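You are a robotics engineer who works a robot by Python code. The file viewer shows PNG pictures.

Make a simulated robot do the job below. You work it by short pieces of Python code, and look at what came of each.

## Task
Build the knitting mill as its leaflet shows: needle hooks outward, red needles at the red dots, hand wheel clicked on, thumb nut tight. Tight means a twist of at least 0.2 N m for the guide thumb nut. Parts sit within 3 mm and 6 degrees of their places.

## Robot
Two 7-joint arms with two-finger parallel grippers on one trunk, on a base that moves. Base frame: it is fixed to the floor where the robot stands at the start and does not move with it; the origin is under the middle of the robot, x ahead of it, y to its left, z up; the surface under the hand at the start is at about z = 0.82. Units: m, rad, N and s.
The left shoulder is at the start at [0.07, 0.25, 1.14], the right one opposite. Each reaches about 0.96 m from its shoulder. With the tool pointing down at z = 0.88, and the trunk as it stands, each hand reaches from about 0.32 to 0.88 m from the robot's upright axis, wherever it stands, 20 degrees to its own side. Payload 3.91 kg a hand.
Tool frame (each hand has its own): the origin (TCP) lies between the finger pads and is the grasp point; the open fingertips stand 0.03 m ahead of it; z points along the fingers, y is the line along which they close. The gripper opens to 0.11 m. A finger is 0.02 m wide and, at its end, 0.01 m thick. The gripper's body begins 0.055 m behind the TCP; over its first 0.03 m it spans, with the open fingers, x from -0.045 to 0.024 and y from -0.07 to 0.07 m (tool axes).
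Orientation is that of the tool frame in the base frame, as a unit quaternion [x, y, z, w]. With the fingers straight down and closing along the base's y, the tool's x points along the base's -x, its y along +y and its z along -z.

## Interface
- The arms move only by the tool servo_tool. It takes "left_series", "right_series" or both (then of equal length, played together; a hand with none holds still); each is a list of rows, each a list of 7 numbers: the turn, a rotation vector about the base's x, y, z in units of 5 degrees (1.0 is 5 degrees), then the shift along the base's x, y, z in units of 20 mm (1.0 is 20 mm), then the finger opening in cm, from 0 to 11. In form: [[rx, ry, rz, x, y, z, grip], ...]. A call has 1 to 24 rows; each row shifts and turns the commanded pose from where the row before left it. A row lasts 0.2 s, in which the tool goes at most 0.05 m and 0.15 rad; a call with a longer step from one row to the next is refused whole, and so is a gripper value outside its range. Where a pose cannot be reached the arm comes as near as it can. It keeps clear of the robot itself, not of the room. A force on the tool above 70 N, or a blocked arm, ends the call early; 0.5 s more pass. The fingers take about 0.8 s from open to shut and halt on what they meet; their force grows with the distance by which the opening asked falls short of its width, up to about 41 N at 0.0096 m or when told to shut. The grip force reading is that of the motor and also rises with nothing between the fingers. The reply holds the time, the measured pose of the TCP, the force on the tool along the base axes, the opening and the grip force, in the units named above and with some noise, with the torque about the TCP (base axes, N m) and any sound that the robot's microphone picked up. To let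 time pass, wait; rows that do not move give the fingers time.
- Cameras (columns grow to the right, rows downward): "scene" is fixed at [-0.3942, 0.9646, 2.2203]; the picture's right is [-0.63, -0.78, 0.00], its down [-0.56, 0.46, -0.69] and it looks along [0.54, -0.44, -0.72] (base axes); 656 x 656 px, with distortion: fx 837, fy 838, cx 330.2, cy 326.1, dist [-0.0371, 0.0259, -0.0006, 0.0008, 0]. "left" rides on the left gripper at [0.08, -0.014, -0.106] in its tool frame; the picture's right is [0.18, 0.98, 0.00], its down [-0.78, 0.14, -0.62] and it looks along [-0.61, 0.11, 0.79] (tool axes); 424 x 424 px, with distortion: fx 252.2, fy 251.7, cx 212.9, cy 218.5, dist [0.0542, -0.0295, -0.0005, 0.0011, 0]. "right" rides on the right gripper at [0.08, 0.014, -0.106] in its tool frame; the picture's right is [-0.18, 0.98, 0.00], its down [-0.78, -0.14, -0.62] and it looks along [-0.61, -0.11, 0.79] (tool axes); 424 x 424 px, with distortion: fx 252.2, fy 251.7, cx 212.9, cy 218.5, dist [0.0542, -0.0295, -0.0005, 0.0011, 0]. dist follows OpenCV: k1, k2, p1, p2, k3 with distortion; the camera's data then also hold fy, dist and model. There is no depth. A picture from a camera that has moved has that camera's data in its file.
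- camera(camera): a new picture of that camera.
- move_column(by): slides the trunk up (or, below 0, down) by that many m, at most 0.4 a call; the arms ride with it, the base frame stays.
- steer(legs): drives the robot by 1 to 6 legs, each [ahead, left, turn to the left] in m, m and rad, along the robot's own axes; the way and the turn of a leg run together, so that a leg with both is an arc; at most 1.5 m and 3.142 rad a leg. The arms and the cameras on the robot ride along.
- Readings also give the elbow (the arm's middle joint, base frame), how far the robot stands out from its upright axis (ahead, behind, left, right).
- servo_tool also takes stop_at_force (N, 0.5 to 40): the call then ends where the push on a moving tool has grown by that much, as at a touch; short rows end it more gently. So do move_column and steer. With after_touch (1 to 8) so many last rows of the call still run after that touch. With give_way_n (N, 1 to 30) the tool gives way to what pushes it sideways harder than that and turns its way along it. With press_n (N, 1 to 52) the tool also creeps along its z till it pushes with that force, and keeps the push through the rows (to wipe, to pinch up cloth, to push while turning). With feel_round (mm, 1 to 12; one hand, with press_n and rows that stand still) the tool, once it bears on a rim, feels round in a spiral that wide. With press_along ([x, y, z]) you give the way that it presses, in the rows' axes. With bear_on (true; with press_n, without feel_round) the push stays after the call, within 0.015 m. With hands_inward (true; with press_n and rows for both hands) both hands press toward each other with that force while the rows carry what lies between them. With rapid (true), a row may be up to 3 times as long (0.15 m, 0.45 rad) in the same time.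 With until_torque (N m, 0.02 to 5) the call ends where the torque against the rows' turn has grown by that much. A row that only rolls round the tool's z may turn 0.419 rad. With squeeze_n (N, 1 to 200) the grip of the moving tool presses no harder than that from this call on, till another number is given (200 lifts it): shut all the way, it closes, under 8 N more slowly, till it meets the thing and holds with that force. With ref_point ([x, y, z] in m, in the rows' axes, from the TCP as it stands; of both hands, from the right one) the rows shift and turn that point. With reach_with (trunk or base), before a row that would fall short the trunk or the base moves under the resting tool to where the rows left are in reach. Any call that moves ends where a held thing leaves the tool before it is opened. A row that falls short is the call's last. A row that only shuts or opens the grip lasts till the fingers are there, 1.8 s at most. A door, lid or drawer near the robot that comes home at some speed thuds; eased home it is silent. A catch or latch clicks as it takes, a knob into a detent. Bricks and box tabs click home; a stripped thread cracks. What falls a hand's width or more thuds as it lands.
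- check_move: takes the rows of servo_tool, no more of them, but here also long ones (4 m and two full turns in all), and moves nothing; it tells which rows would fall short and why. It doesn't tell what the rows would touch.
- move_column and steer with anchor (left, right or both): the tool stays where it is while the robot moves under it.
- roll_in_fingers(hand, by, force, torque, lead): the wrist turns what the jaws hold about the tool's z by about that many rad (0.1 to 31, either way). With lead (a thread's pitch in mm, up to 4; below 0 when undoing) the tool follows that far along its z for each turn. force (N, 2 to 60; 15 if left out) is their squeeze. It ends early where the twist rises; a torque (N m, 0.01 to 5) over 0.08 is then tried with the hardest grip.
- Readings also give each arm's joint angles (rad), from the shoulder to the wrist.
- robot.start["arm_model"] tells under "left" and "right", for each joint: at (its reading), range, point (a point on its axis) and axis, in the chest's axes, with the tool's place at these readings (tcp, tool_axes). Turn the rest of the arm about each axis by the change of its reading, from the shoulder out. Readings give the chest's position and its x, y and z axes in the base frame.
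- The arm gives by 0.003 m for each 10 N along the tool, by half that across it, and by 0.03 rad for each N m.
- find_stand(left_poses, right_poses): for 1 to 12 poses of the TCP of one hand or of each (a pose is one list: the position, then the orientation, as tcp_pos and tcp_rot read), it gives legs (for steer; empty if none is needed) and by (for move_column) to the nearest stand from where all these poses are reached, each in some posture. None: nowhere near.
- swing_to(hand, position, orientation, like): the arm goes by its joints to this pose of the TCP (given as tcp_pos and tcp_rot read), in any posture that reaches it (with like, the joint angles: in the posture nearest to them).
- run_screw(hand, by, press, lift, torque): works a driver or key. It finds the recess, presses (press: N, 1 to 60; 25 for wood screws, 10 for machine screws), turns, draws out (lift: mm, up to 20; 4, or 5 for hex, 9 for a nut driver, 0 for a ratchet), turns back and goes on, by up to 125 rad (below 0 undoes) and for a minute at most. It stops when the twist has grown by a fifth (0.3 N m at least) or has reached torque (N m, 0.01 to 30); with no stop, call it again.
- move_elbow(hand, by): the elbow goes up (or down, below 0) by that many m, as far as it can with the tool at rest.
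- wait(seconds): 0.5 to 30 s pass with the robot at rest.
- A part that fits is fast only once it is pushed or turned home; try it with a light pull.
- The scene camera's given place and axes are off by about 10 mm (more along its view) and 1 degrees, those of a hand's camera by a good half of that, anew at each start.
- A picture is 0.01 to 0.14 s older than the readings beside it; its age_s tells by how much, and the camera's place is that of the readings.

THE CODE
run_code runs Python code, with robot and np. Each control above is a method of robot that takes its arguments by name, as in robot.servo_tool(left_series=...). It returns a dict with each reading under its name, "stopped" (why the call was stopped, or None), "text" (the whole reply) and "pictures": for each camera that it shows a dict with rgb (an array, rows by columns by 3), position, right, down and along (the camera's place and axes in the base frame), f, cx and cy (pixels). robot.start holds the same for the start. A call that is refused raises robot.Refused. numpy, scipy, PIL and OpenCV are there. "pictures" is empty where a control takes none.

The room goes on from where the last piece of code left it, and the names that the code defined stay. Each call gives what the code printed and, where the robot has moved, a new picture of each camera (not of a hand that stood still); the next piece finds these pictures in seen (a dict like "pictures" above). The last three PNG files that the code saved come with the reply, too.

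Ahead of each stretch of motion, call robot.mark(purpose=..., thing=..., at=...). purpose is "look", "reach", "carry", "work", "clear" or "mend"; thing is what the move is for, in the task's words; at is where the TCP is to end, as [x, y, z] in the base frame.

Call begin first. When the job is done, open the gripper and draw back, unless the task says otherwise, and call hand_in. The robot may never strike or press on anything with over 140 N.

Request:
begin()

```text
The code runs in /workdir/runs/start0.
clock: 0.0
left_tcp_pos: [0.4474, 0.3033, 1.0937]
left_tcp_rot: [0.0, 1.0, 0.0, -0.001]
left_wrist_force: [1.0, 0.0, -0.2]
left_moment: [0.0, -0.02, 0.01]
left_opening: 0.1099
left_gripper_force: 0.1
left_joint angles: [1.433, 1.065, -0.967, 2.145, 1.787, -2.011, 1.11]
left_elbow: [0.2785, 0.5934, 1.1231]
right_tcp_pos: [0.4819, -0.1362, 1.1088]
right_tcp_rot: [0.0, 1.0, 0.001, 0.0]
right_wrist_force: [0.1, 0.0, 0.2]
right_moment: [-0.01, 0.0, 0.04]
right_opening: 0.1099
right_gripper_force: 0.2
right_joint angles: [1.588, 0.623, -1.138, 1.993, -1.368, 1.965, -1.728]
right_elbow: [0.4051, -0.4701, 1.1529]
trunk travel left (down, up): [-0.575, 0.365]
robot x, y, heading: [-0.0017, -0.0024, 0.004]
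stands out: [0.527, 0.29, 0.675, 0.548]
chest position: [0.0053, 0.0006, 1.1401]
chest axes: [[1.0, 0.0, -0.0036], [0.0, 1.0, -0.0006], [0.0036, 0.0006, 1.0]]
at 0 s; pictures: scene, right, left
```

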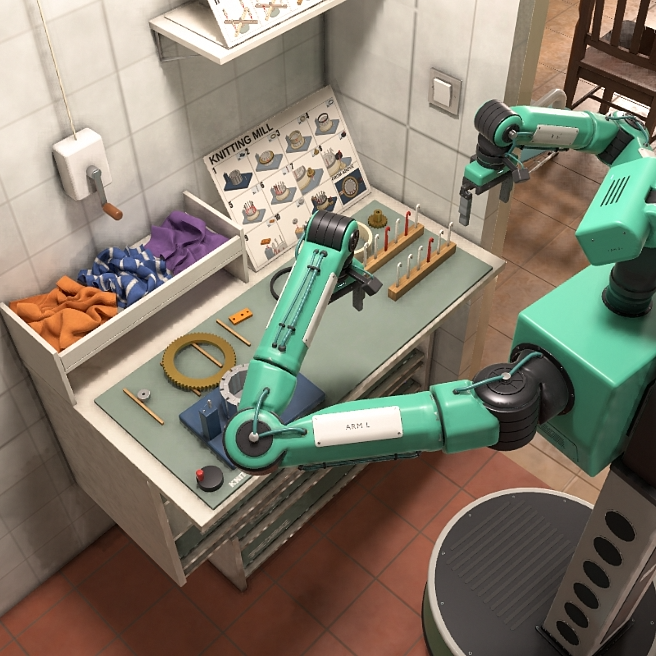

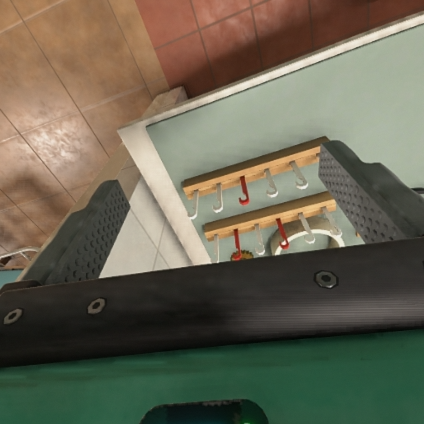

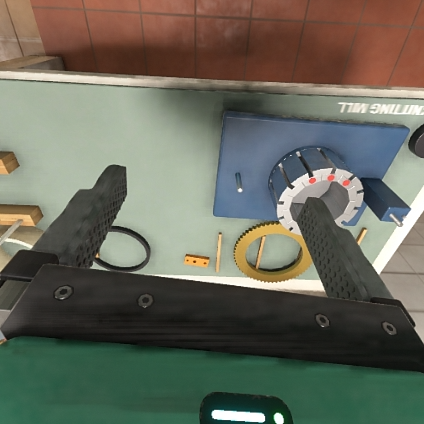

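```python
from PIL import Image
import cv2
print(robot.start.keys())
P=robot.start['pictures']
for k,v in P.items():
    print(k,{a:(b if a!='rgb' else b.shape) for a,b in v.items()})
def crop(p,x0,y0,x1,y1,s,name):
    im=Image.fromarray(p['rgb'] if isinstance(p,dict) else p).crop((x0,y0,x1,y1)).resize((int((x1-x0)*s),int((y1-y0)*s)),Image.LANCZOS); im.save(name)
crop(P['scene'],190,80,390,280,5,'a.png')
crop(P['scene'],100,280,340,520,4,'b.png')
crop(P['scene'],320,180,500,320,5,'c.png')
print(robot.start['arm_model'])
```

```text
dict_keys(['stopped', 'text', 'clock', 'left_tcp_pos', 'left_tcp_rot', 'left_wrist_force', 'left_moment', 'left_opening', 'left_gripper_force', 'left_joint angles', 'left_elbow', 'right_tcp_pos', 'right_tcp_rot', 'right_wrist_force', 'right_moment', 'right_opening', 'right_gripper_force', 'right_joint angles', 'right_elbow', 'trunk travel left (down, up)', 'robot x, y, heading', 'stands out', 'chest position', 'chest axes', 'pictures', 'arm_model'])
scene {'position': array([-0.3942,  0.9646,  2.2203]), 'right': array([-0.6314, -0.7755,  0.    ]), 'down': array([-0.5609,  0.4566, -0.6906]), 'along': array([ 0.5355, -0.436 , -0.7232]), 'f': 837.0, 'cx': 330.2, 'cy': 326.1, 'fy': 838.0, 'dist': array([-0.0371,  0.0259, -0.0006,  0.0008,  0.    ]), 'model': 'radial', 'age_s': 0.029, 'rgb': (656, 656, 3)}
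right {'position': array([ 0.4011, -0.1213,  1.214 ]), 'right': array([ 0.1788,  0.9839, -0.0026]), 'down': array([ 0.7768, -0.1396,  0.6141]), 'along': array([ 0.6037, -0.1118, -0.7893]), 'f': 252.2, 'cx': 212.9, 'cy': 218.5, 'fy': 251.7, 'dist': array([ 0.0542, -0.0295, -0.0005,  0.0011,  0.    ]), 'model': 'radial', 'age_s': 0.027, 'rgb': (424, 424, 3)}
left {'position': array([0.3686, 0.2876, 1.1978]), 'right': array([-0.1804,  0.9836, -0.0013]), 'down': array([0.7755, 0.1431, 0.6148]), 'along': array([ 0.6049,  0.1099, -0.7886]), 'f': 252.2, 'cx': 212.9, 'cy': 218.5, 'fy': 251.7, 'dist': array([ 0.0542, -0.0295, -0.0005,  0.0011,  0.    ]), 'model': 'radial', 'age_s': 0.043, 'rgb': (424, 424, 3)}
{'left': {'at': [1.43361, 1.06413, -0.96621, 2.14553, 1.78774, -2.0101, 1.10951], 'range': [[-1.15192, 2.96706], [-0.40143, 2.56563], [-2.56563, 2.56563], [0.03491, 2.51327], [-2.86234, 2.86234], [-2.00713, 2.00713], [-3.00197, 3.00197]], 'point': [[0.0659, 0.1737, 0.0007], [0.0659, 0.2493, 0.0007], [0.1236, 0.3542, -0.007], [0.2741, 0.591, -0.0155], [0.3381, 0.5054, 0.039], [0.4389, 0.3014, 0.1465], [0.4392, 0.3014, 0.0915]], 'axis': [[0.0, -1.0, -0.0006], [0.1331, -0.0006, 0.9911], [-0.481, -0.8744, 0.064], [0.383, -0.2753, -0.8817], [-0.4004, 0.8107, -0.4271], [-0.8954, -0.4453, -0.0058], [-0.0061, -0.0008, 1.0]], 'slides': [False, False, False, False, False, False, False], 'tcp': [0.44, 0.3015, -0.0435], 'tool_axes': [[-1.0, -0.0001, -0.0061], [-0.0001, 1.0, 0.0008], [0.0061, 0.0008, -1.0]]}, 'right': {'at': [1.58808, 0.62291, -1.13848, 1.99247, -1.36869, 1.96559, -1.7284], 'range': [[-1.15192, 2.96706], [-0.40143, 2.56563], [-2.56563, 2.56563], [0.03491, 2.51327], [-2.86234, 2.86234], [-2.00713, 2.00713], [-3.00197, 3.00197]], 'point': [[0.0659, -0.1751, 0.0005], [0.0659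, -0.2507, 0.0004], [0.1633, -0.3207, 0.0024], [0.4011, -0.4694, 0.0156], [0.4371, -0.3661, 0.0651], [0.4731, -0.1368, 0.1622], [0.4735, -0.1367, 0.1072]], 'axis': [[0.0, -1.0, -0.0006], [0.0208, 0.0006, -0.9998], [0.812, -0.5834, 0.0165], [-0.2633, -0.3408, 0.9025], [0.143, 0.9114, 0.3859], [-0.9875, 0.1575, -0.0061], [0.0062, 0.0004, -1.0]], 'slides': [False, False, False, False, False, False, False], 'tcp': [0.4743, -0.1367, -0.0278], 'tool_axes': [[-1.0, 0.0005, -0.0062], [0.0005, 1.0, 0.0004], [0.0062, 0.0004, -1.0]]}}
at 0 s; pictures: a.png, b.png, c.png
```

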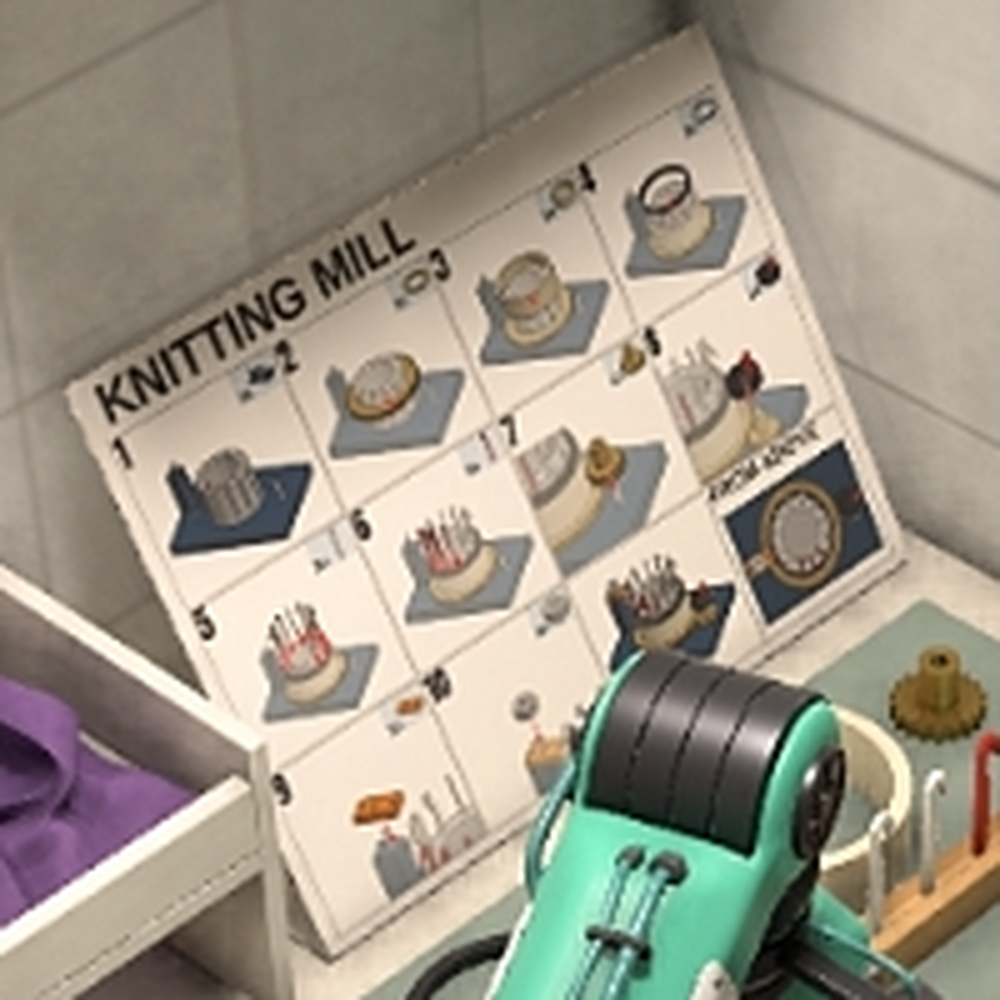

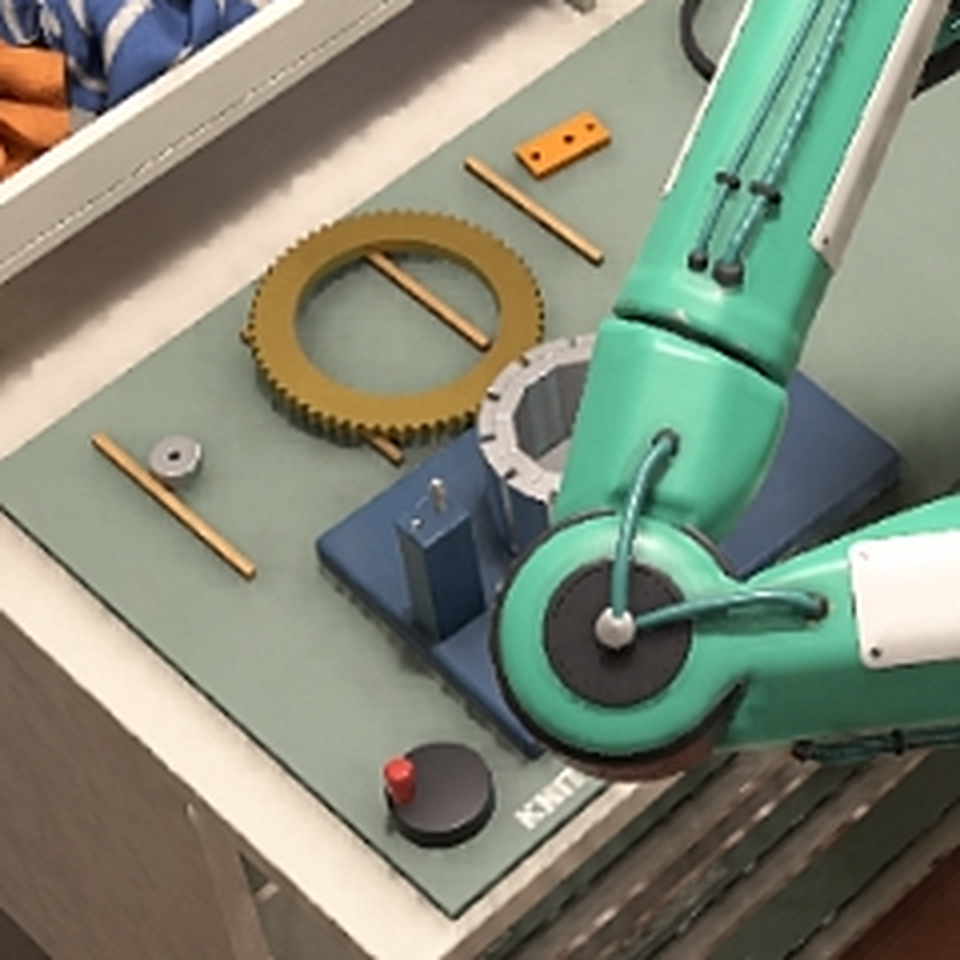

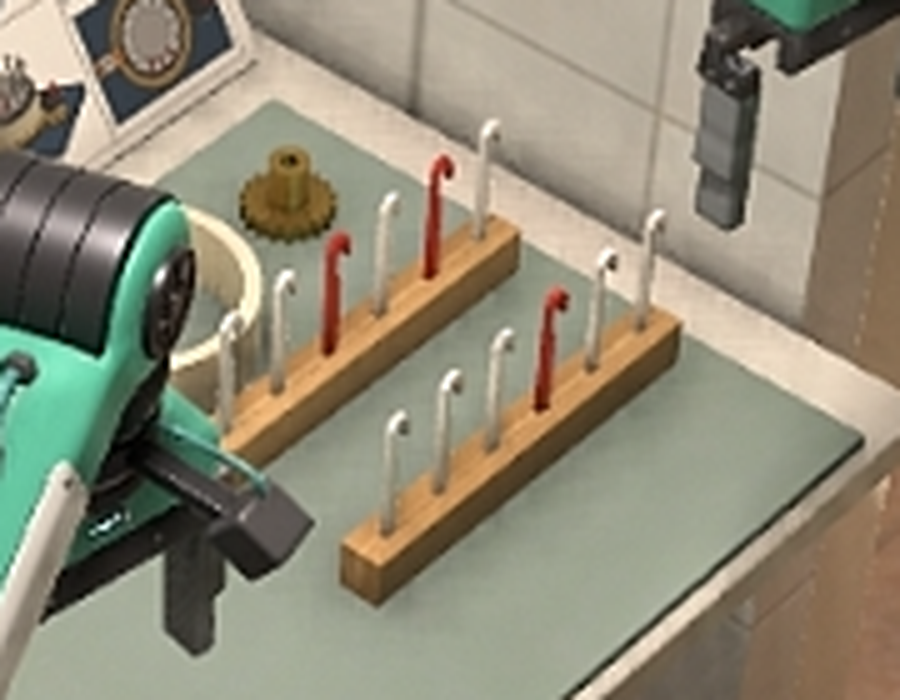

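```python
from scipy.spatial.transform import Rotation as Ro
np.set_printoptions(precision=4,suppress=True,linewidth=160)
def KD(p): return np.array([[p['f'],0,p['cx']],[0,p['fy'],p['cy']],[0,0,1.]]),np.array(p['dist'],float)
def Rc(p): return np.array([p['right'],p['down'],p['along']]).T
def ray(p,u,v):
    K,D=KD(p); x=cv2.undistortPoints(np.array([[[u,v]]],float),K,D)[0,0]
    d=Rc(p)@np.array([x[0],x[1],1.]); return np.array(p['position']),d/np.linalg.norm(d)
def onz(p,u,v,z):
    o,d=ray(p,u,v); return o+d*(z-o[2])/d[2]
def proj(p,X):
    X=np.atleast_2d(np.array(X,float)); K,D=KD(p)
    Xc=(X-p['position'])@Rc(p)
    return cv2.projectPoints(Xc,np.zeros(3),np.zeros(3),K,D)[0][:,0]
def tri(obs):
    A=np.zeros((3,3));b=np.zeros(3);L=[]
    for p,u,v in obs:
        o,d=ray(p,u,v);M=np.eye(3)-np.outer(d,d);A+=M;b+=M@o;L.append((o,M))
    X=np.linalg.solve(A,b); return X,[float(np.linalg.norm(M@(X-o))) for o,M in L]
S0,L0,R0=P['scene'],P['left'],P['right']
for n,(u,v,z) in dict(gear=(199,360,.835),cyl=(241,386,.90),guide=(240,316,.825),nut=(143,395,.825),wheel=(210,478,.835),pin=(378,220,.825),blk=(292,283,.825),
   lfBL=(256,271,.82),lfBR=(371,193,.82),r1a=(393,293,.84),r1b=(453,245,.84),r2b=(421,226,.84),matA=(94,400,.82),matB=(213,509,.82),matC=(492,267,.82),matD=(375,200,.82)).items():
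    print(n,onz(S0,u,v,z))
for n,(u,v,z) in dict(gear=(273,252,.835),cyl=(320,200,.90),guide=(196,261,.825),blk=(121,248,.825)).items():
    print(n,onz(L0,u,v,z))
print(tri([(S0,240,316),(L0,196,261)]))
print(tri([(S0,199,360),(L0,273,252)]))
print(tri([(S0,209,401),(L0,398,222)]))
crop(L0,200,90,424,300,4.5,'a.png')
crop(R0,160,120,370,280,4.5,'b.png')
crop(S0,190,0,350,70,6,'c.png')
```

```text
gear [0.7342 0.4192 0.835 ]
cyl [0.5674 0.4167 0.9   ]
guide [0.7971 0.2661 0.825 ]
nut [0.7341 0.5632 0.825 ]
wheel [0.4619 0.5706 0.835 ]
pin [ 0.8579 -0.2165  0.825 ]
blk [0.8094 0.1041 0.825 ]
lfBL [0.9041 0.1439 0.82  ]
lfBR [ 0.9614 -0.2826  0.82  ]
r1a [ 0.6179 -0.0513  0.84  ]
r1b [ 0.6513 -0.2848  0.84  ]
r2b [ 0.7563 -0.2737  0.84  ]
matA [0.7925 0.6506 0.82  ]
matB [0.4088 0.6009 0.82  ]
matC [ 0.5461 -0.3191  0.82  ]
matD [ 0.9313 -0.2707  0.82  ]
gear [0.7096 0.4734 0.835 ]
cyl [0.5374 0.4708 0.9   ]
guide [0.7756 0.3247 0.825 ]
blk [0.7644 0.1681 0.825 ]
(array([0.712 , 0.3141, 0.9027]), [0.014848426634496767, 0.014848426634496892])
(array([0.6714, 0.4464, 0.8931]), [0.01204927137467295, 0.0120492713746731])
(array([0.5103, 0.5189, 0.9804]), [0.005388111521224903, 0.005388111521225028])
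at 0 s; pictures: a.png, b.png, c.png
```

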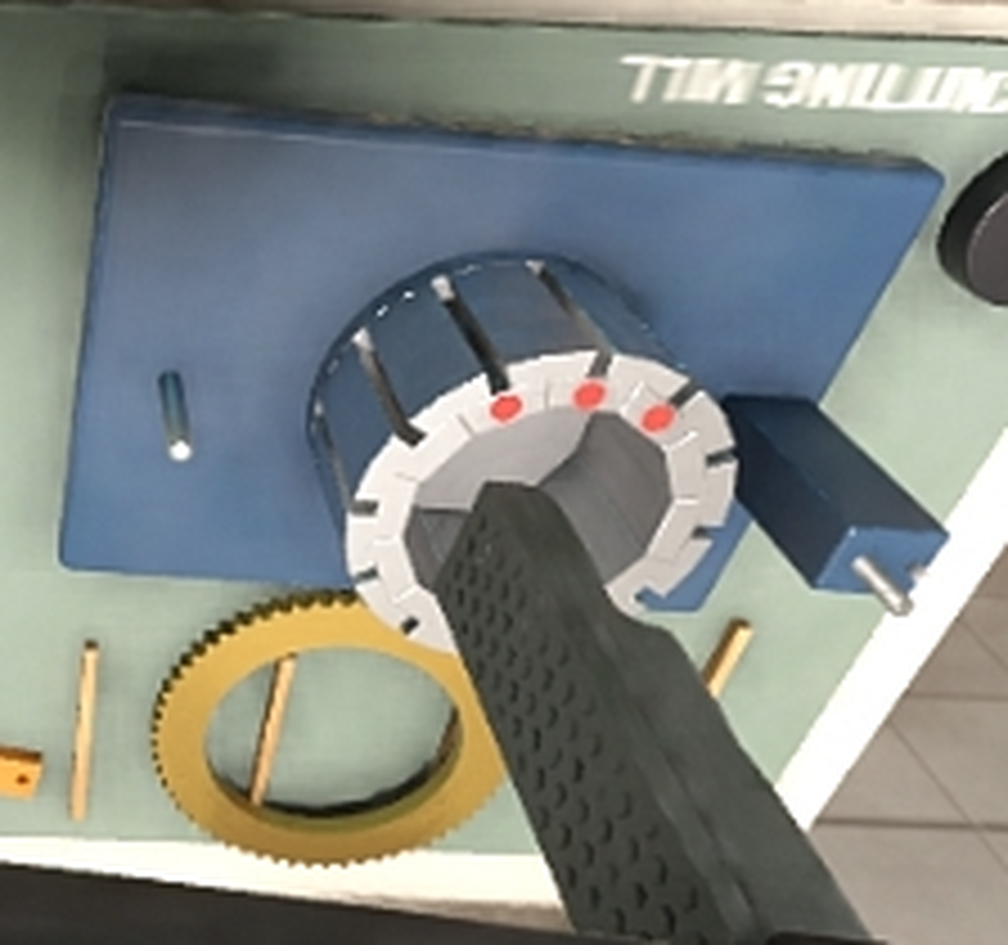

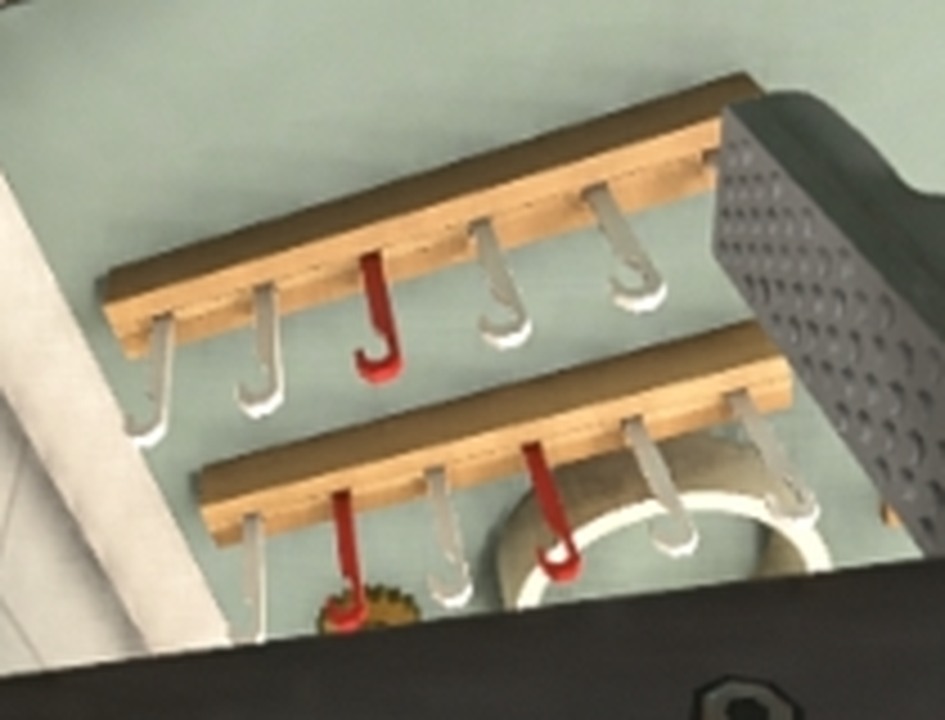

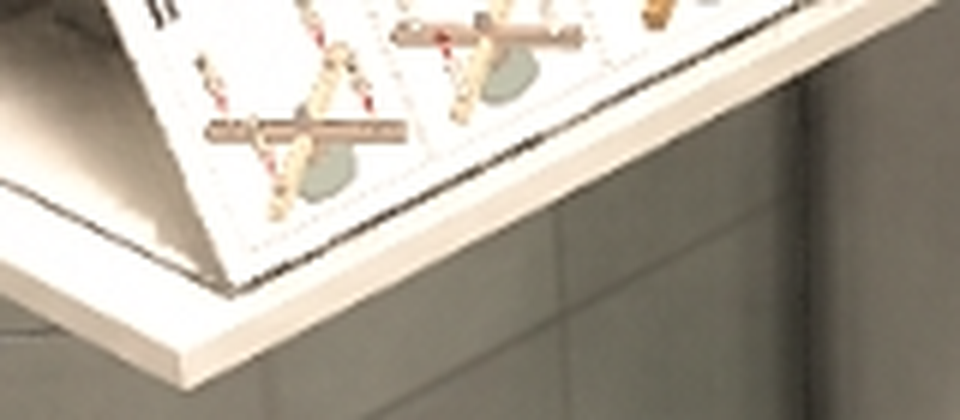

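```python
from PIL import ImageDraw
def snap(c,n=6):
    ps=[robot.camera(camera=c) for i in range(n)]
    qs=[r['pictures'][c] for r in ps]
    p=dict(qs[0]); p['rgb']=np.clip(np.mean([q['rgb'].astype(float) for q in qs],0)+.5,0,255).astype(np.uint8)
    for k in ('position','right','down','along'): p[k]=np.mean([q[k] for q in qs],0)
    U,_,Vt=np.linalg.svd(Rc(p)); M=U@Vt; p['right'],p['down'],p['along']=M.T
    p['cam']=c; p['raw']=ps
    return p
def zoom(p,x0,y0,x1,y1,s,name,pts=None,step=10,lines=None,gamma=1.0):
    a=p['rgb'] if isinstance(p,dict) else p
    if gamma!=1: a=(255*(a/255.)**gamma).astype(np.uint8)
    M=np.array([[s,0,(-x0+.5)*s-.5],[0,s,(-y0+.5)*s-.5]],float)
    im=Image.fromarray(cv2.warpAffine(a,M,(int((x1-x0)*s),int((y1-y0)*s)),flags=cv2.INTER_CUBIC)); d=ImageDraw.Draw(im)
    f=lambda u,v:((u-x0+.5)*s,(v-y0+.5)*s)
    for u in range(int(np.ceil(x0/step))*step,int(x1),step):
        X=f(u,0)[0]; d.line([X,0,X,6],fill=(255,255,0)); d.text((X+1,6),str(u),fill=(255,255,0))
    for v in range(int(np.ceil(y0/step))*step,int(y1),step):
        Y=f(0,v)[1]; d.line([0,Y,6,Y],fill=(255,255,0)); d.text((7,Y-5),str(v),fill=(255,255,0))
    if pts is not None:
        for u,v in pts:
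            X,Y=f(u,v); d.ellipse([X-1.5,Y-1.5,X+1.5,Y+1.5],fill=(255,0,255))
    if lines is not None:
        for L in lines: d.line([f(u,v) for u,v in L],fill=(0,255,255))
    im.save(name)
S0=snap('scene',8);L0=snap('left');R0=snap('right')
r=S0['raw'][0]; print(r.keys()); print(r['text'])
print([q['pictures']['left']['position'] for q in L0['raw']])
print([q['pictures']['left']['along'] for q in L0['raw']])
print(L0['raw'][0]['text'])
zoom(S0,340,90,560,330,4.5,'a.png')
zoom(S0,80,280,340,520,4,'b.png')
zoom(L0,0,40,424,320,2.5,'c.png',step=20)
```

```text
dict_keys(['stopped', 'text', 'taken', 'pictures'])
taken
[array([0.3686, 0.2876, 1.1978]), array([0.3686, 0.2876, 1.1978]), array([0.3686, 0.2876, 1.1978]), array([0.3686, 0.2876, 1.1978]), array([0.3686, 0.2876, 1.1978]), array([0.3686, 0.2876, 1.1978])]
[array([ 0.6049,  0.1099, -0.7886]), array([ 0.6049,  0.1099, -0.7886]), array([ 0.6049,  0.1099, -0.7886]), array([ 0.6049,  0.1099, -0.7886]), array([ 0.6049,  0.1099, -0.7886]), array([ 0.6049,  0.1099, -0.7886])]
taken
at 0 s; pictures: a.png, b.png, c.png
```

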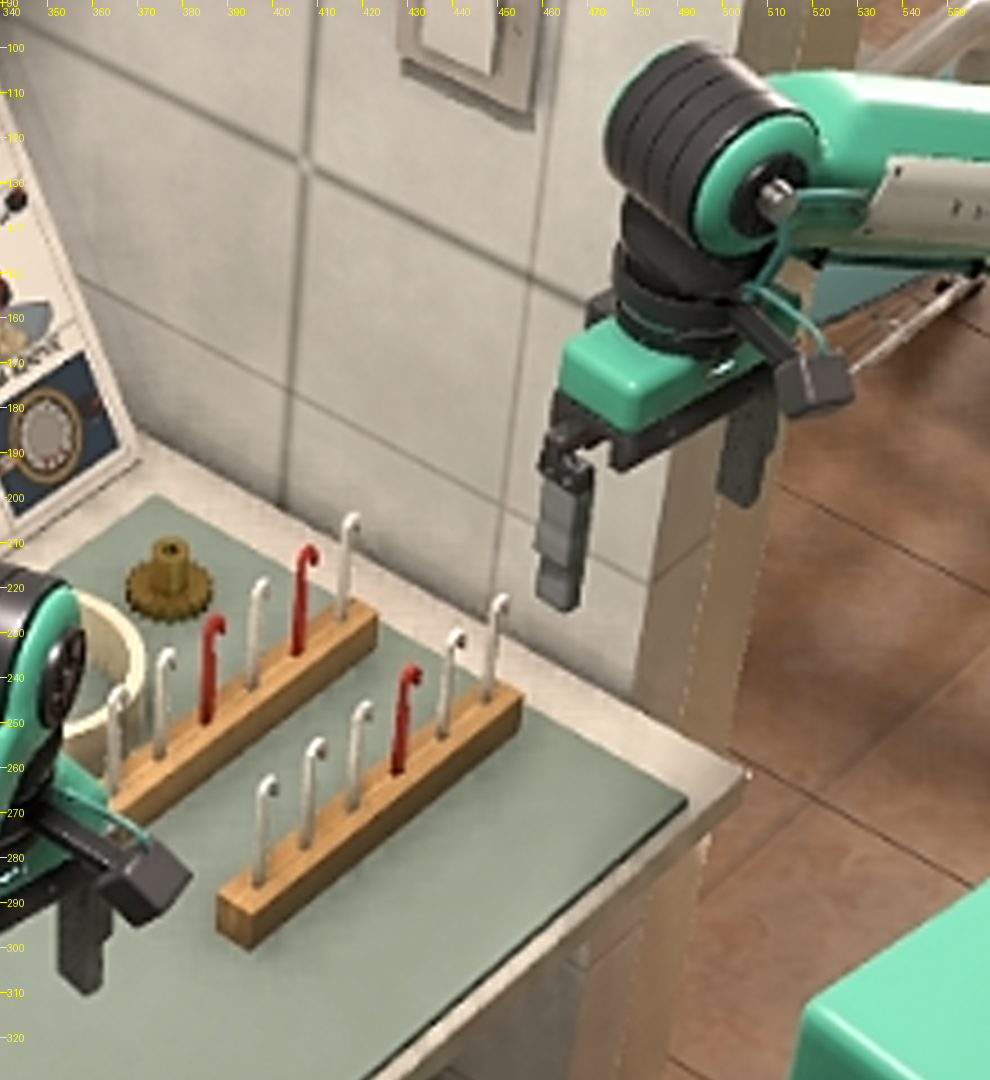

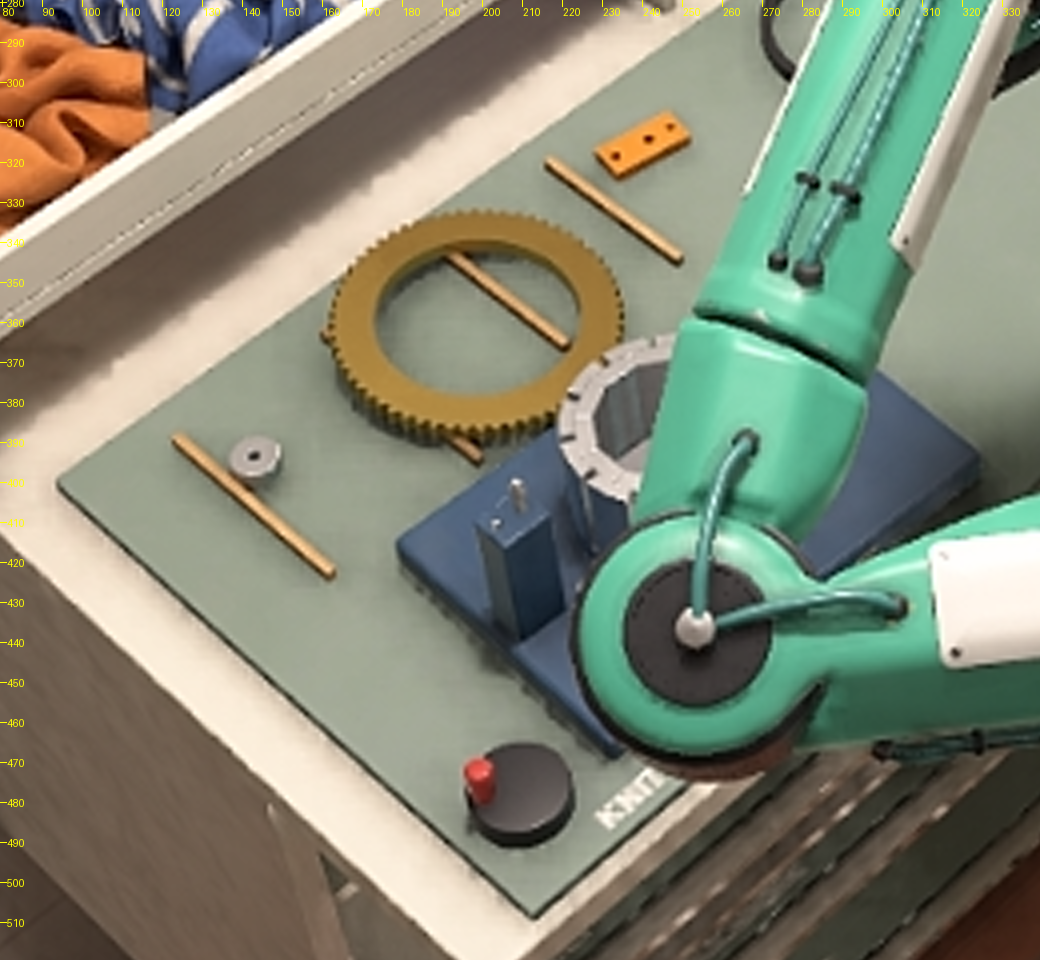

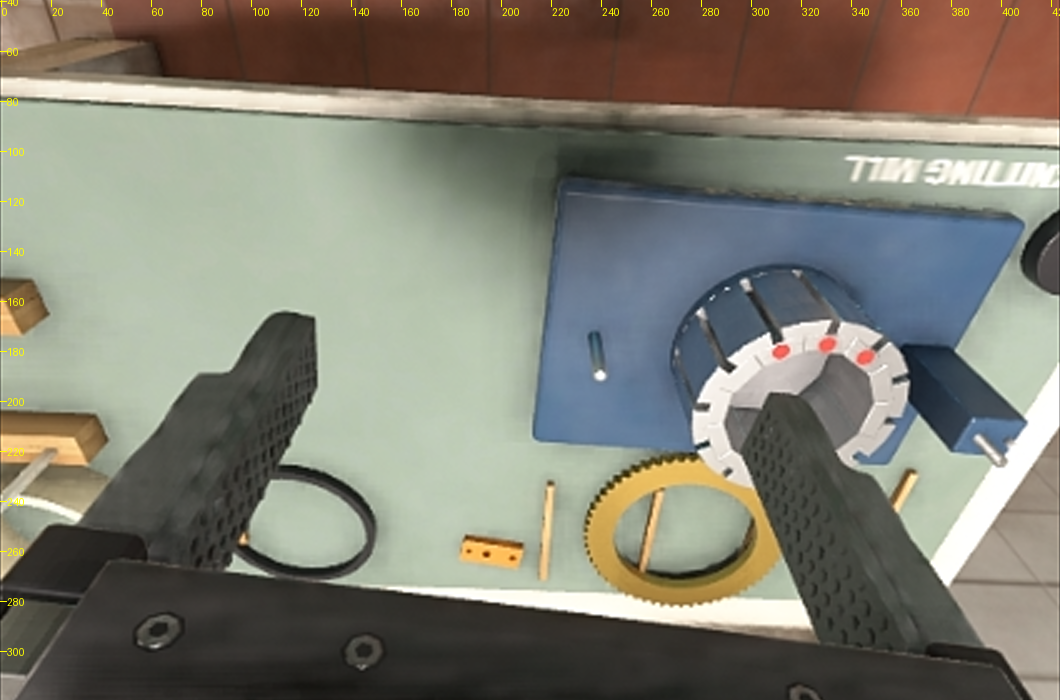

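```python
zoom(R0,100,80,370,280,4,'a.png')
zoom(L0,0,130,230,290,4.5,'b.png')
zoom(L0,200,100,424,290,4.5,'c.png')
print(proj(S0,[[0.4819,-0.1362+.06,1.0788],[0.4819,-0.1362-.06,1.0788],[0.4474,0.3033-.06,1.0637],[0.2785,0.5934,1.1231]]))
for sg in(1,-1):
    print(proj(L0,[[0.4474+dx,0.3033+sg*.055,1.0637] for dx in(-.01,-.005,.005,.01)]))
    print(proj(R0,[[0.4819+dx,-0.1362+sg*.055,1.0788] for dx in(-.01,-.005,.005,.01)]))
```

```text
[[451.6915 240.6917]
 [491.2852 217.7575]
 [344.821  324.7114]
 [243.2888 460.2004]]
[[306.8796 187.4358]
 [303.5615 194.2723]
 [297.3225 207.1594]
 [294.3857 213.2418]]
[[305.1339 159.531 ]
 [304.7282 167.4411]
 [303.9857 182.2951]
 [303.6459 189.28  ]]
[[122.4721 156.8796]
 [122.8325 164.9319]
 [123.4921 180.0373]
 [123.7939 187.1336]]
[[122.9537 189.0738]
 [126.1161 195.7817]
 [132.0715 208.4411]
 [134.8791 214.4225]]
at 0 s; pictures: a.png, b.png, c.png
```

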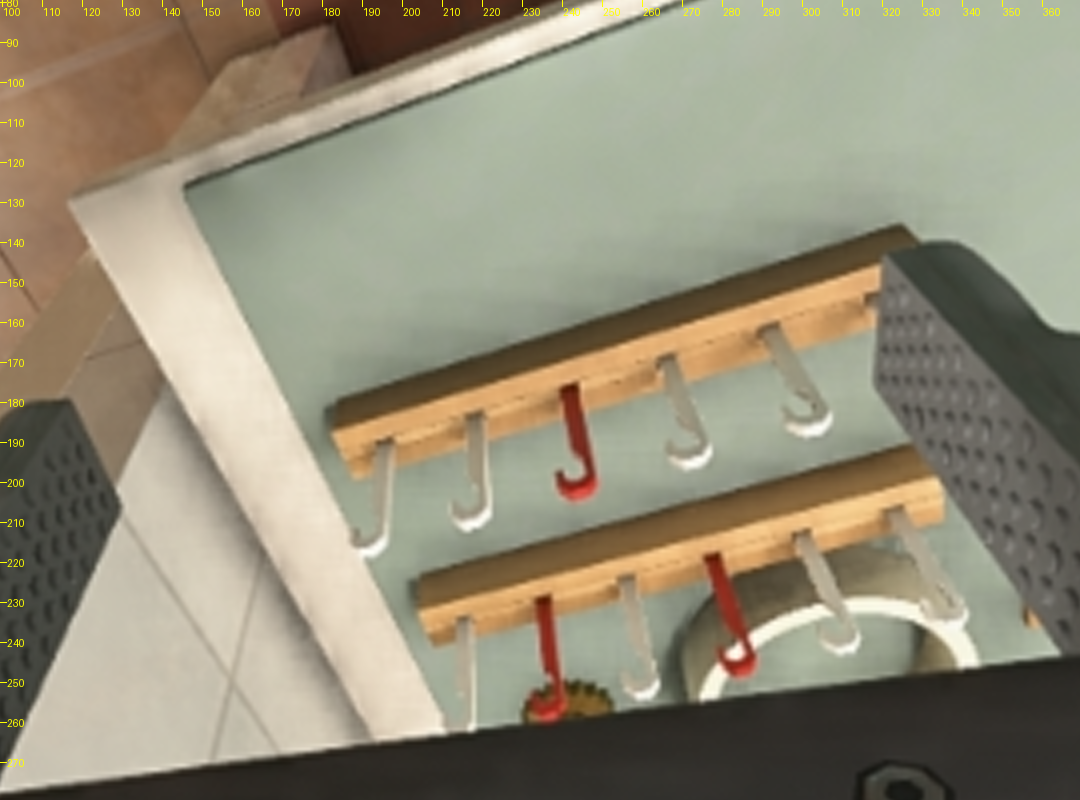

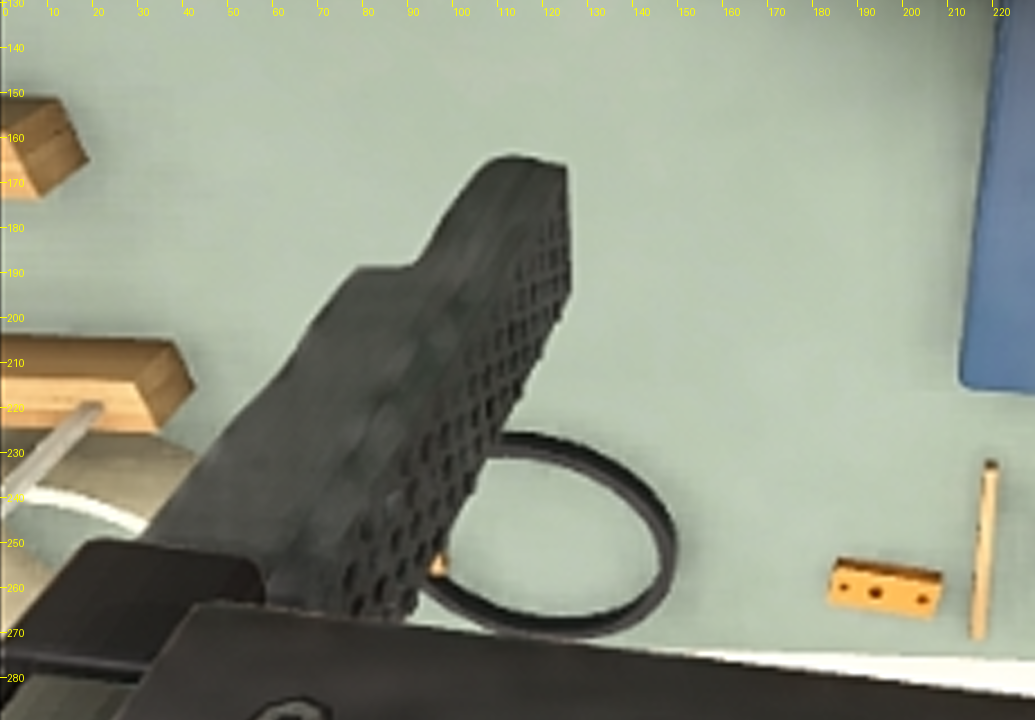

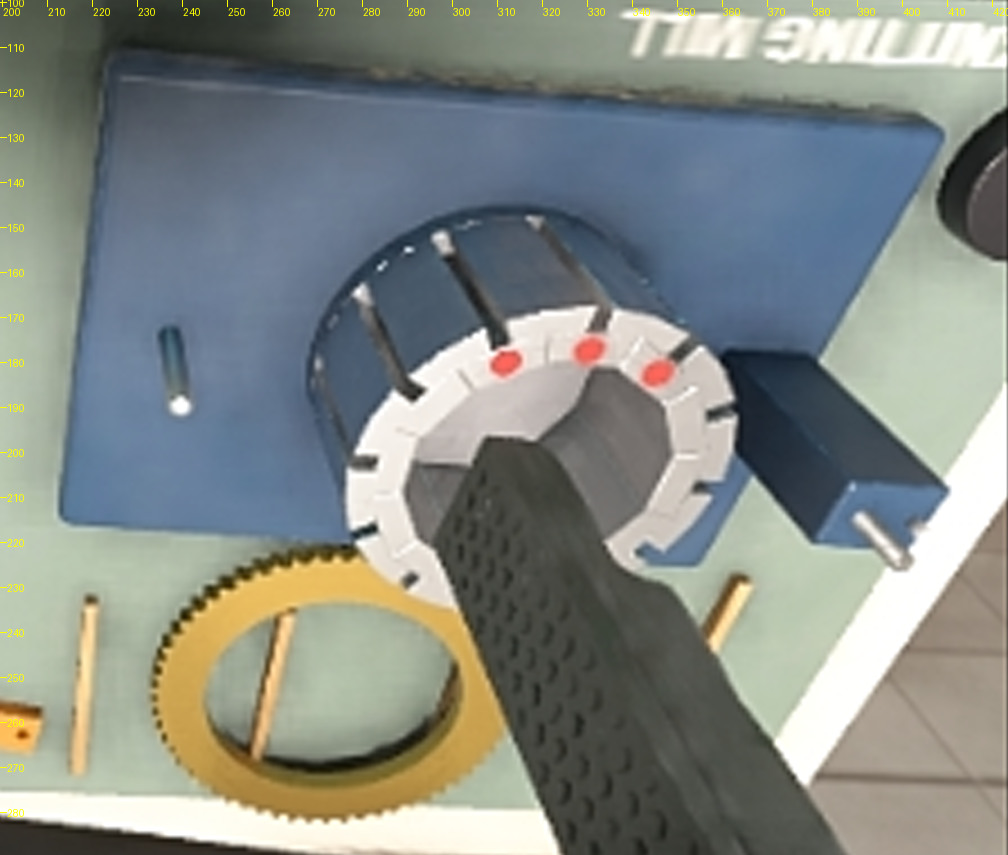

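```python
for i in range(4):
    r=robot.wait(seconds=0.5)
    print(r['left_tcp_pos'],r['left_tcp_rot'],r['right_tcp_pos'],r['right_tcp_rot'],r['left_wrist_force'],r['robot x, y, heading'])
    q=robot.camera(camera='left')['pictures']['left']; print(q['position'],q['along'],q['right'])
print(r['text'])
```

```text
[0.4492, 0.3021, 1.0928] [0.0, 1.0, -0.001, -0.001] [0.4827, -0.1351, 1.1081] [0.0, 1.0, 0.001, 0.0] [-0.4, 0.2, -0.8] [-0.0017, -0.0024, 0.004]
[0.3687 0.2882 1.1978] [ 0.6034  0.108  -0.7901] [-0.1775  0.9841 -0.0011]
[0.4492, 0.3021, 1.0928] [0.0, 1.0, -0.001, -0.001] [0.4827, -0.135, 1.1082] [0.0, 1.0, 0.001, 0.0] [-0.3, 0.2, -0.5] [-0.0017, -0.0024, 0.004]
[0.3686 0.2882 1.1978] [ 0.6037  0.1078 -0.7899] [-0.1772  0.9842 -0.0012]
[0.4492, 0.3021, 1.0929] [0.0, 1.0, -0.001, -0.001] [0.4826, -0.135, 1.1082] [0.0, 1.0, 0.001, 0.0] [0.5, 0.6, -0.5] [-0.0017, -0.0024, 0.004]
[0.3686 0.2882 1.1978] [ 0.6037  0.1078 -0.7899] [-0.1773  0.9842 -0.0012]
[0.4492, 0.3021, 1.0929] [0.0, 1.0, -0.001, -0.001] [0.4827, -0.135, 1.1082] [0.0, 1.0, 0.001, 0.0] [0.6, 0.2, 0.2] [-0.0017, -0.0024, 0.004]
[0.3686 0.2882 1.1978] [ 0.6037  0.1078 -0.7899] [-0.1773  0.9842 -0.0012]
clock: 2.0
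left_tcp_pos: [0.4492, 0.3021, 1.0929]
left_tcp_rot: [0.0, 1.0, -0.001, -0.001]
left_wrist_force: [0.6, 0.2, 0.2]
left_mean force: [0.18, 0.2, 0.15]
left_moment: [0.04, 0.0, 0.0]
left_opening: 0.1099
left_gripper_force: 0.0
left_joint angles: [1.433, 1.063, -0.967, 2.143, 1.787, -2.011, 1.108]
left_elbow: [0.2785, 0.5934, 1.1231]
right_tcp_pos: [0.4827, -0.135, 1.1082]
right_tcp_rot: [0.0, 1.0, 0.001, 0.0]
right_wrist_force: [0.8, -0.6, -0.7]
right_mean force: [0.04, -0.22, 0.07]
right_moment: [-0.01, 0.0, 0.01]
right_opening: 0.1099
right_gripper_force: 0.1
right_joint angles: [1.588, 0.623, -1.138, 1.99, -1.368, 1.967, -1.73]
right_elbow: [0.406, -0.4672, 1.1523]
trunk travel left (down, up): [-0.575, 0.365]
robot x, y, heading: [-0.0017, -0.0024, 0.004]
stands out: [0.528, 0.29, 0.675, 0.548]
chest position: [0.0053, 0.0006, 1.1401]
chest axes: [[1.0, 0.0, -0.0036], [0.0, 1.0, -0.0006], [0.0036, 0.0006, 1.0]]
at 2 s; pictures: scene
```

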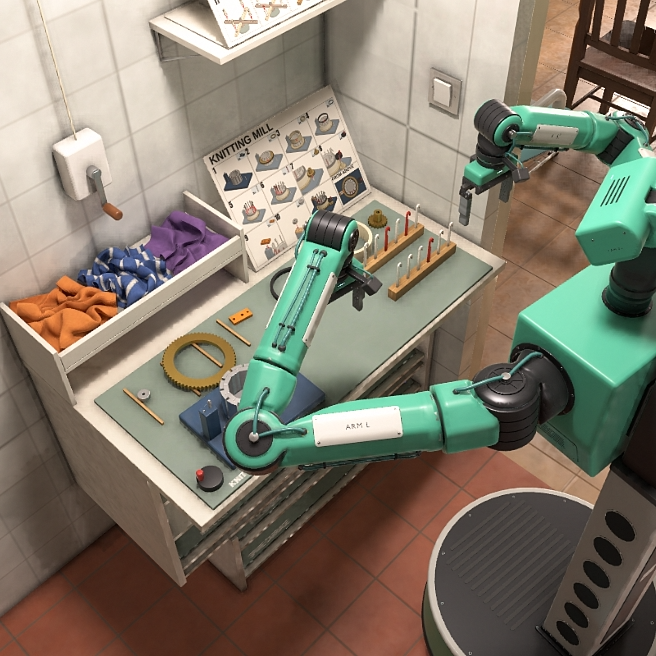

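```python
from scipy.optimize import least_squares
last=r
def pose(h,r=None):
    r=r or last
    return np.array(r[h+'_tcp_pos']),Ro.from_quat(r[h+'_tcp_rot'])
L0b=snap('left',3);R0b=snap('right',3)
for h,p in(('left',L0b),('right',R0b)):
    t,R=pose(h); print(R.inv().apply(p['position']-t)); print(R.inv().apply(Rc(p).T))
for a,b in((L0,L0b),(R0,R0b)):
    g=lambda p:cv2.cvtColor(p['rgb'],cv2.COLOR_RGB2GRAY).astype(np.float32)[:170]
    print(cv2.phaseCorrelate(g(a),g(b)), a['position']-b['position'],a['along']-b['along'])
# nominal mounts
def mount(h):
    s=-1 if h=='left' else 1
    t=np.array([.08,.014*s,-.106])
    M=np.array([[-.1773*s,.9842,0],[-.7775,-.1400*s,-.6135],[-.6036,-.1088*s,.7898]]).T
    U,_,Vt=np.linalg.svd(M); return t,U@Vt
CAL={c:np.zeros(6) for c in('scene','left','right')}
def cor(p,cal=None):
    c=(cal or CAL)[p['cam']]; q=dict(p); M=Rc(p)
    q['position']=np.array(p['position'])+M@c[3:]; M=M@Ro.from_rotvec(c[:3]).as_matrix()
    q['right'],q['down'],q['along']=M.T; return q
def toolcam(h,cal=None):
    t,M=mount(h); p=dict(L0 if h=='left' else R0); p['position']=t; p['right'],p['down'],p['along']=M.T; return cor(p,cal)
OBS={
 'stA_near':[(S0,249.5,344.5),(L0,219.7,233.2)],'stA_far':[(S0,216.5,320),(L0,217,270.5)],
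 'g_mid':[(S0,241.3,314),(L0,194,261)],'g_1':[(S0,233.2,318.2),(L0,204.3,262.6)],'g_3':[(S0,247,311),(L0,187,260)],
 'stB_near':[(S0,221,365.5),(L0,263.5,235.5)],'stD_near':[(S0,162.5,422.5),(L0,364.5,228.5)],
 'stud':[(S0,208.5,400),(L0,399.7,224.3)],'bFL':[(S0,178.5,415),(L0,354,225)],'bNR':[(S0,325,393),(L0,223,116)],
 'post_fl':[(S0,197.7,407.5),(L0,399,221)],
 'rk1_fl':[(S0,387.5,288),(L0,8,173.5)],'rk1_nlb':[(S0,394.7,300.5),(L0,12.3,151),(R0,325,135.5)],
 'rk1_nr':[(S0,455.5,244.5),(R0,182.5,186.5)],'rk2_nr':[(S0,423.5,226.3),(R0,203.7,231)],
 'matC':[(S0,492.5,267.5),(R0,145.3,126.3)],'tabC':[(S0,505.5,260.5),(R0,116.3,129.7)],
 'n13':[(S0,428,261),(R0,241.7,175.5)],'n22':[(S0,405.3,235),(R0,235,229)],'n24':[(S0,385.2,250),(R0,277.3,218)],
 'n26':[(S0,364.5,266.5),(R0,323.3,206.5),(L0,20.5,220)],
 'n13t':[(S0,430.5,237.8),(R0,243.5,202.5)],'n24t':[(S0,387,226.5),(R0,283.7,246.5)],
}
del OBS['post_fl']
KNOWN=[(S0,463.5,223.5,[0.4827,-0.135+.06,1.0782]),(S0,504,200.5,[0.4827,-0.135-.06,1.0782]),(S0,357,308.5,[0.4492,0.3021-.06,1.0629])]
FING=[('left',306.5,197.3,[.01,.055,.03]),('left',296.3,220.5,[-.01,.055,.03]),('left',125.3,166.5,[.01,-.055,.03]),('left',126.3,194.5,[-.01,-.055,.03]),
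      ('right',319.7,143.3,[.01,.055,.03]),('right',318,175,[-.01,.055,.03]),('right',116.5,179.7,[.01,-.055,.03]),('right',129.8,206,[-.01,-.055,.03])]
def BA(OBS,KNOWN,FING,sf=1.0,verbose=True):
    names=list(OBS); X0=np.array([tri([(cor(p),u,v) for p,u,v in OBS[n]])[0] for n in names])
    cams=('scene','left','right')
    def un(x): return {c:x[6*i:6*i+6] for i,c in enumerate(cams)},x[18:21],x[21:].reshape(-1,3)
    def res(x,lab=None):
        cal,fp,X=un(x); o=[]; cache={}
        def C(p):
            if id(p) not in cache: cache[id(p)]=cor(p,cal)
            return cache[id(p)]
        for n,Xi in zip(names,X):
            for p,u,v in OBS[n]:
                e=(proj(C(p),Xi)[0]-[u,v]); o+=list(e/.6)
                if lab is not None: lab.append((n,p['cam'],e))
        for p,u,v,Xi in KNOWN:
            e=proj(C(p),Xi)[0]-[u,v]; o+=list(e/1.2)
            if lab is not None: lab.append(('known',p['cam'],e))
        for h,u,v,Xi in FING:
            Y=np.array(Xi)+[np.sign(Xi[0])*fp[0],np.sign(Xi[1])*fp[1],fp[2]]
            e=proj(toolcam(h,cal),Y)[0]-[u,v]; o+=list(e/sf)
            if lab is not None: lab.append(('fing',h,e))
        o+=list(fp/[.001,.0007,.001])
        for c in cams:
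            k=1 if c=='scene' else .6
            o+=list(cal[c][:3]/(.0175*k))+list(cal[c][3:]/(np.array([.01,.01,.025])*k))
        return np.array(o)
    x=least_squares(res,np.r_[np.concatenate([CAL[c] for c in cams]),0,0,0,X0.ravel()],x_scale=.01,loss='soft_l1',f_scale=1.5).x
    cal,fp,X=un(x); lab=[]; res(x,lab)
    if verbose:
        print(cal,fp)
        print('rms',np.sqrt(np.mean([l[2]**2 for l in lab])),[(l[0],l[1],np.round(l[2],1)) for l in lab if np.abs(l[2]).max()>1.2])
    return cal,dict(zip(names,X))
cal,PT=BA(OBS,KNOWN,FING)
CAL.update(cal)
for k,v in PT.items(): print(k,v)
```

```text
[ 0.0808 -0.0141 -0.1047]
[[ 0.1773  0.9842 -0.0004]
 [-0.776   0.1395 -0.6151]
 [-0.6053  0.1094  0.7885]]
[ 0.0804  0.0159 -0.107 ]
[[-0.178   0.984   0.0056]
 [-0.7768 -0.137  -0.6146]
 [-0.6041 -0.1138  0.7888]]
((0.2162109582985181, -0.1522671925345236), 0.936639160383876) [ 0.     -0.0006  0.    ] [0.0013 0.0021 0.0013]
((0.19077265285872613, -0.04731896927115997), 0.9930261793450563) [-0.0012 -0.002  -0.0012] [-0.0003  0.0004 -0.0003]
{'scene': array([-0.0214, -0.0104, -0.0012, -0.0066, -0.0008,  0.0003]), 'left': array([-0.0026,  0.0003, -0.0058, -0.0028, -0.0051, -0.0008]), 'right': array([-0.0032,  0.0018,  0.0083, -0.0021,  0.0037,  0.0143])} [-0.0007  0.0004 -0.0006]
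rms 0.3005165381977698 [('known', 'scene', array([-0.1, -1.8]))]
stA_near [0.6783 0.3547 0.831 ]
stA_far [0.7858 0.3707 0.8311]
g_mid [0.7644 0.317  0.8322]
g_1 [0.7647 0.339  0.8327]
g_3 [0.763  0.302  0.8334]
stB_near [0.6664 0.438  0.8329]
stD_near [0.6156 0.6151 0.8318]
stud [0.5218 0.5483 0.947 ]
bFL [0.6035 0.5826 0.8429]
bNR [0.4627 0.3144 0.8406]
rk1_fl [0.5951 0.0243 0.8635]
rk1_nlb [0.5781 0.0146 0.8288]
rk1_nr [ 0.6112 -0.2113  0.8511]
rk2_nr [ 0.7108 -0.1974  0.8508]
matC [ 0.5162 -0.2452  0.8247]
tabC [ 0.514  -0.2897  0.8229]
n13 [ 0.6065 -0.1151  0.8562]
n22 [ 0.715  -0.1396  0.8523]
n24 [ 0.7024 -0.0633  0.8543]
n26 [0.6905 0.0126 0.8559]
n13t [ 0.6102 -0.1194  0.9237]
n24t [ 0.7047 -0.0676  0.9233]
at 2 s; pictures: none, as the robot has not moved
```

```python
S=cor(S0);L=cor(L0);Rr=cor(R0)
ZT=.826
for n,(u,v,z) in dict(gear=(198.5,359.5,.845),nut=(143,393,.835),wheel=(210,477,.84),pin=(377,220,.835),
   lfBL=(256,271,.823),lfBR=(371,192,.823),matA=(94,400,ZT),matB=(213,509,ZT),matC=(492,267,ZT),matD=(374,199.5,ZT),tabNL=(204,529,.823),
   wall1=(402,201,.823),wall2=(480,243,.823),wall3=(503,253,.823),shelfpost=(248,281,.823),shelfpostL=(72,404,.823),doorfloor=(478,378,0)).items():
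    print(n,onz(S,u,v,z))
def circ(c,r,n=72): 
    a=np.linspace(0,2*np.pi,n+1); return np.c_[c[0]+r*np.cos(a),c[1]+r*np.sin(a),np.full(n+1,c[2])]
def fitcirc(obs,z=None,z0=.85):
    # obs: list of (pic,[(u,v)..])
    def res(x):
        zz=z if z is not None else x[3]
        return np.concatenate([[ (np.linalg.norm(onz(p,u,v,zz)[:2]-x[:2])-x[2]) for u,v in pts] for p,pts in obs])
    Q=np.array([onz(obs[0][0],u,v,z if z is not None else z0) for u,v in obs[0][1]])
    x0=[*Q.mean(0)[:2],.05]+([] if z is not None else [z0])
    s=least_squares(res,x0,x_scale=.01); return s.x,np.std(s.fun)
print('gear out',fitcirc([(S,[(162,360),(198,332),(235.7,357),(196,386),(172,341),(223,338),(172,378)]),(L,[(233.3,254),(270,282.3),(243,273),(300,275),(245,233)])]))
print('gear in',fitcirc([(S,[(173.8,360),(199,339.3),(225,357),(198,378.3)]),(L,[(245.3,254),(275,233),(302.5,252),(270,273.5)])]))
print('cyl',fitcirc([(S,[(219.3,386),(225,371),(240,363.5),(224,397),(235,404.5)]),(L,[(276.3,210),(285,190),(300,176),(330,167.5),(355,177),(363.5,192),(360,206),(284,227)])],z0=.92))
print('blk',fitcirc([(L,[(115,228.5),(135,234),(150,252),(145,264),(125,271),(105,267)])],z=.838))
print('cam',fitcirc([(S,[(371.5,240),(368,229),(358,221),(366,249)]),(Rr,[(273.5,253),(285,238),(315,228.5),(335,232),(344,245)])],z0=.87))
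print('axle',onz(L,237,173,.841),onz(L,239.5,189.5,.88))
# leaflet plane
a=onz(S,256,271,.823);b=onz(S,371,192,.823); e=(b-a)/np.linalg.norm(b-a); print(e,np.linalg.norm(b-a))
for (u,v),base in(((203.5,156.5),a),((330,85),b)):
    o,d=ray(S,u,v); t=np.dot(base-o,e)/np.dot(d,e); print(o+t*d)
zoom(S0,130,0,560,330,2.4,'a.png',step=20)
```

```text
gear [0.7014 0.4712 0.845 ]
nut [0.705  0.6084 0.835 ]
wheel [0.441  0.6127 0.84  ]
pin [ 0.8154 -0.1359  0.835 ]
lfBL [0.8675 0.2039 0.823 ]
lfBR [ 0.922  -0.2076  0.823 ]
matA [0.7609 0.6962 0.826 ]
matB [0.3867 0.6435 0.826 ]
matC [ 0.5169 -0.2446  0.826 ]
matD [ 0.8905 -0.1908  0.826 ]
tabNL [0.3636 0.6792 0.823 ]
wall1 [ 0.8422 -0.2462  0.823 ]
wall2 [ 0.598  -0.2868  0.823 ]
wall3 [ 0.5366 -0.3044  0.823 ]
shelfpost [0.8515 0.2386 0.823 ]
shelfpostL [0.7831 0.7369 0.823 ]
doorfloor [ 0.7023 -0.5298  0.    ]
gear out (array([0.7018, 0.469 , 0.0793, 0.8482]), np.float64(0.003510418248260782))
gear in (array([0.7025, 0.4677, 0.0558, 0.8447]), np.float64(0.0009388880713444939))
cyl (array([0.5308, 0.4567, 0.0546, 0.9173]), np.float64(0.0007071381954216273))
blk (array([0.7571, 0.1651, 0.0606]), np.float64(0.0008669536460189641))
cam (array([ 0.792 , -0.0112,  0.065 ,  0.8652]), np.float64(0.0013223602291443056))
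axle [0.542 0.354 0.841] [0.5478 0.3563 0.88  ]
[ 0.1312 -0.9914  0.    ] 0.41507767217467184
[1.014  0.2233 1.0845]
[ 1.0689 -0.1881  1.0815]
at 2 s; pictures: a.png
```

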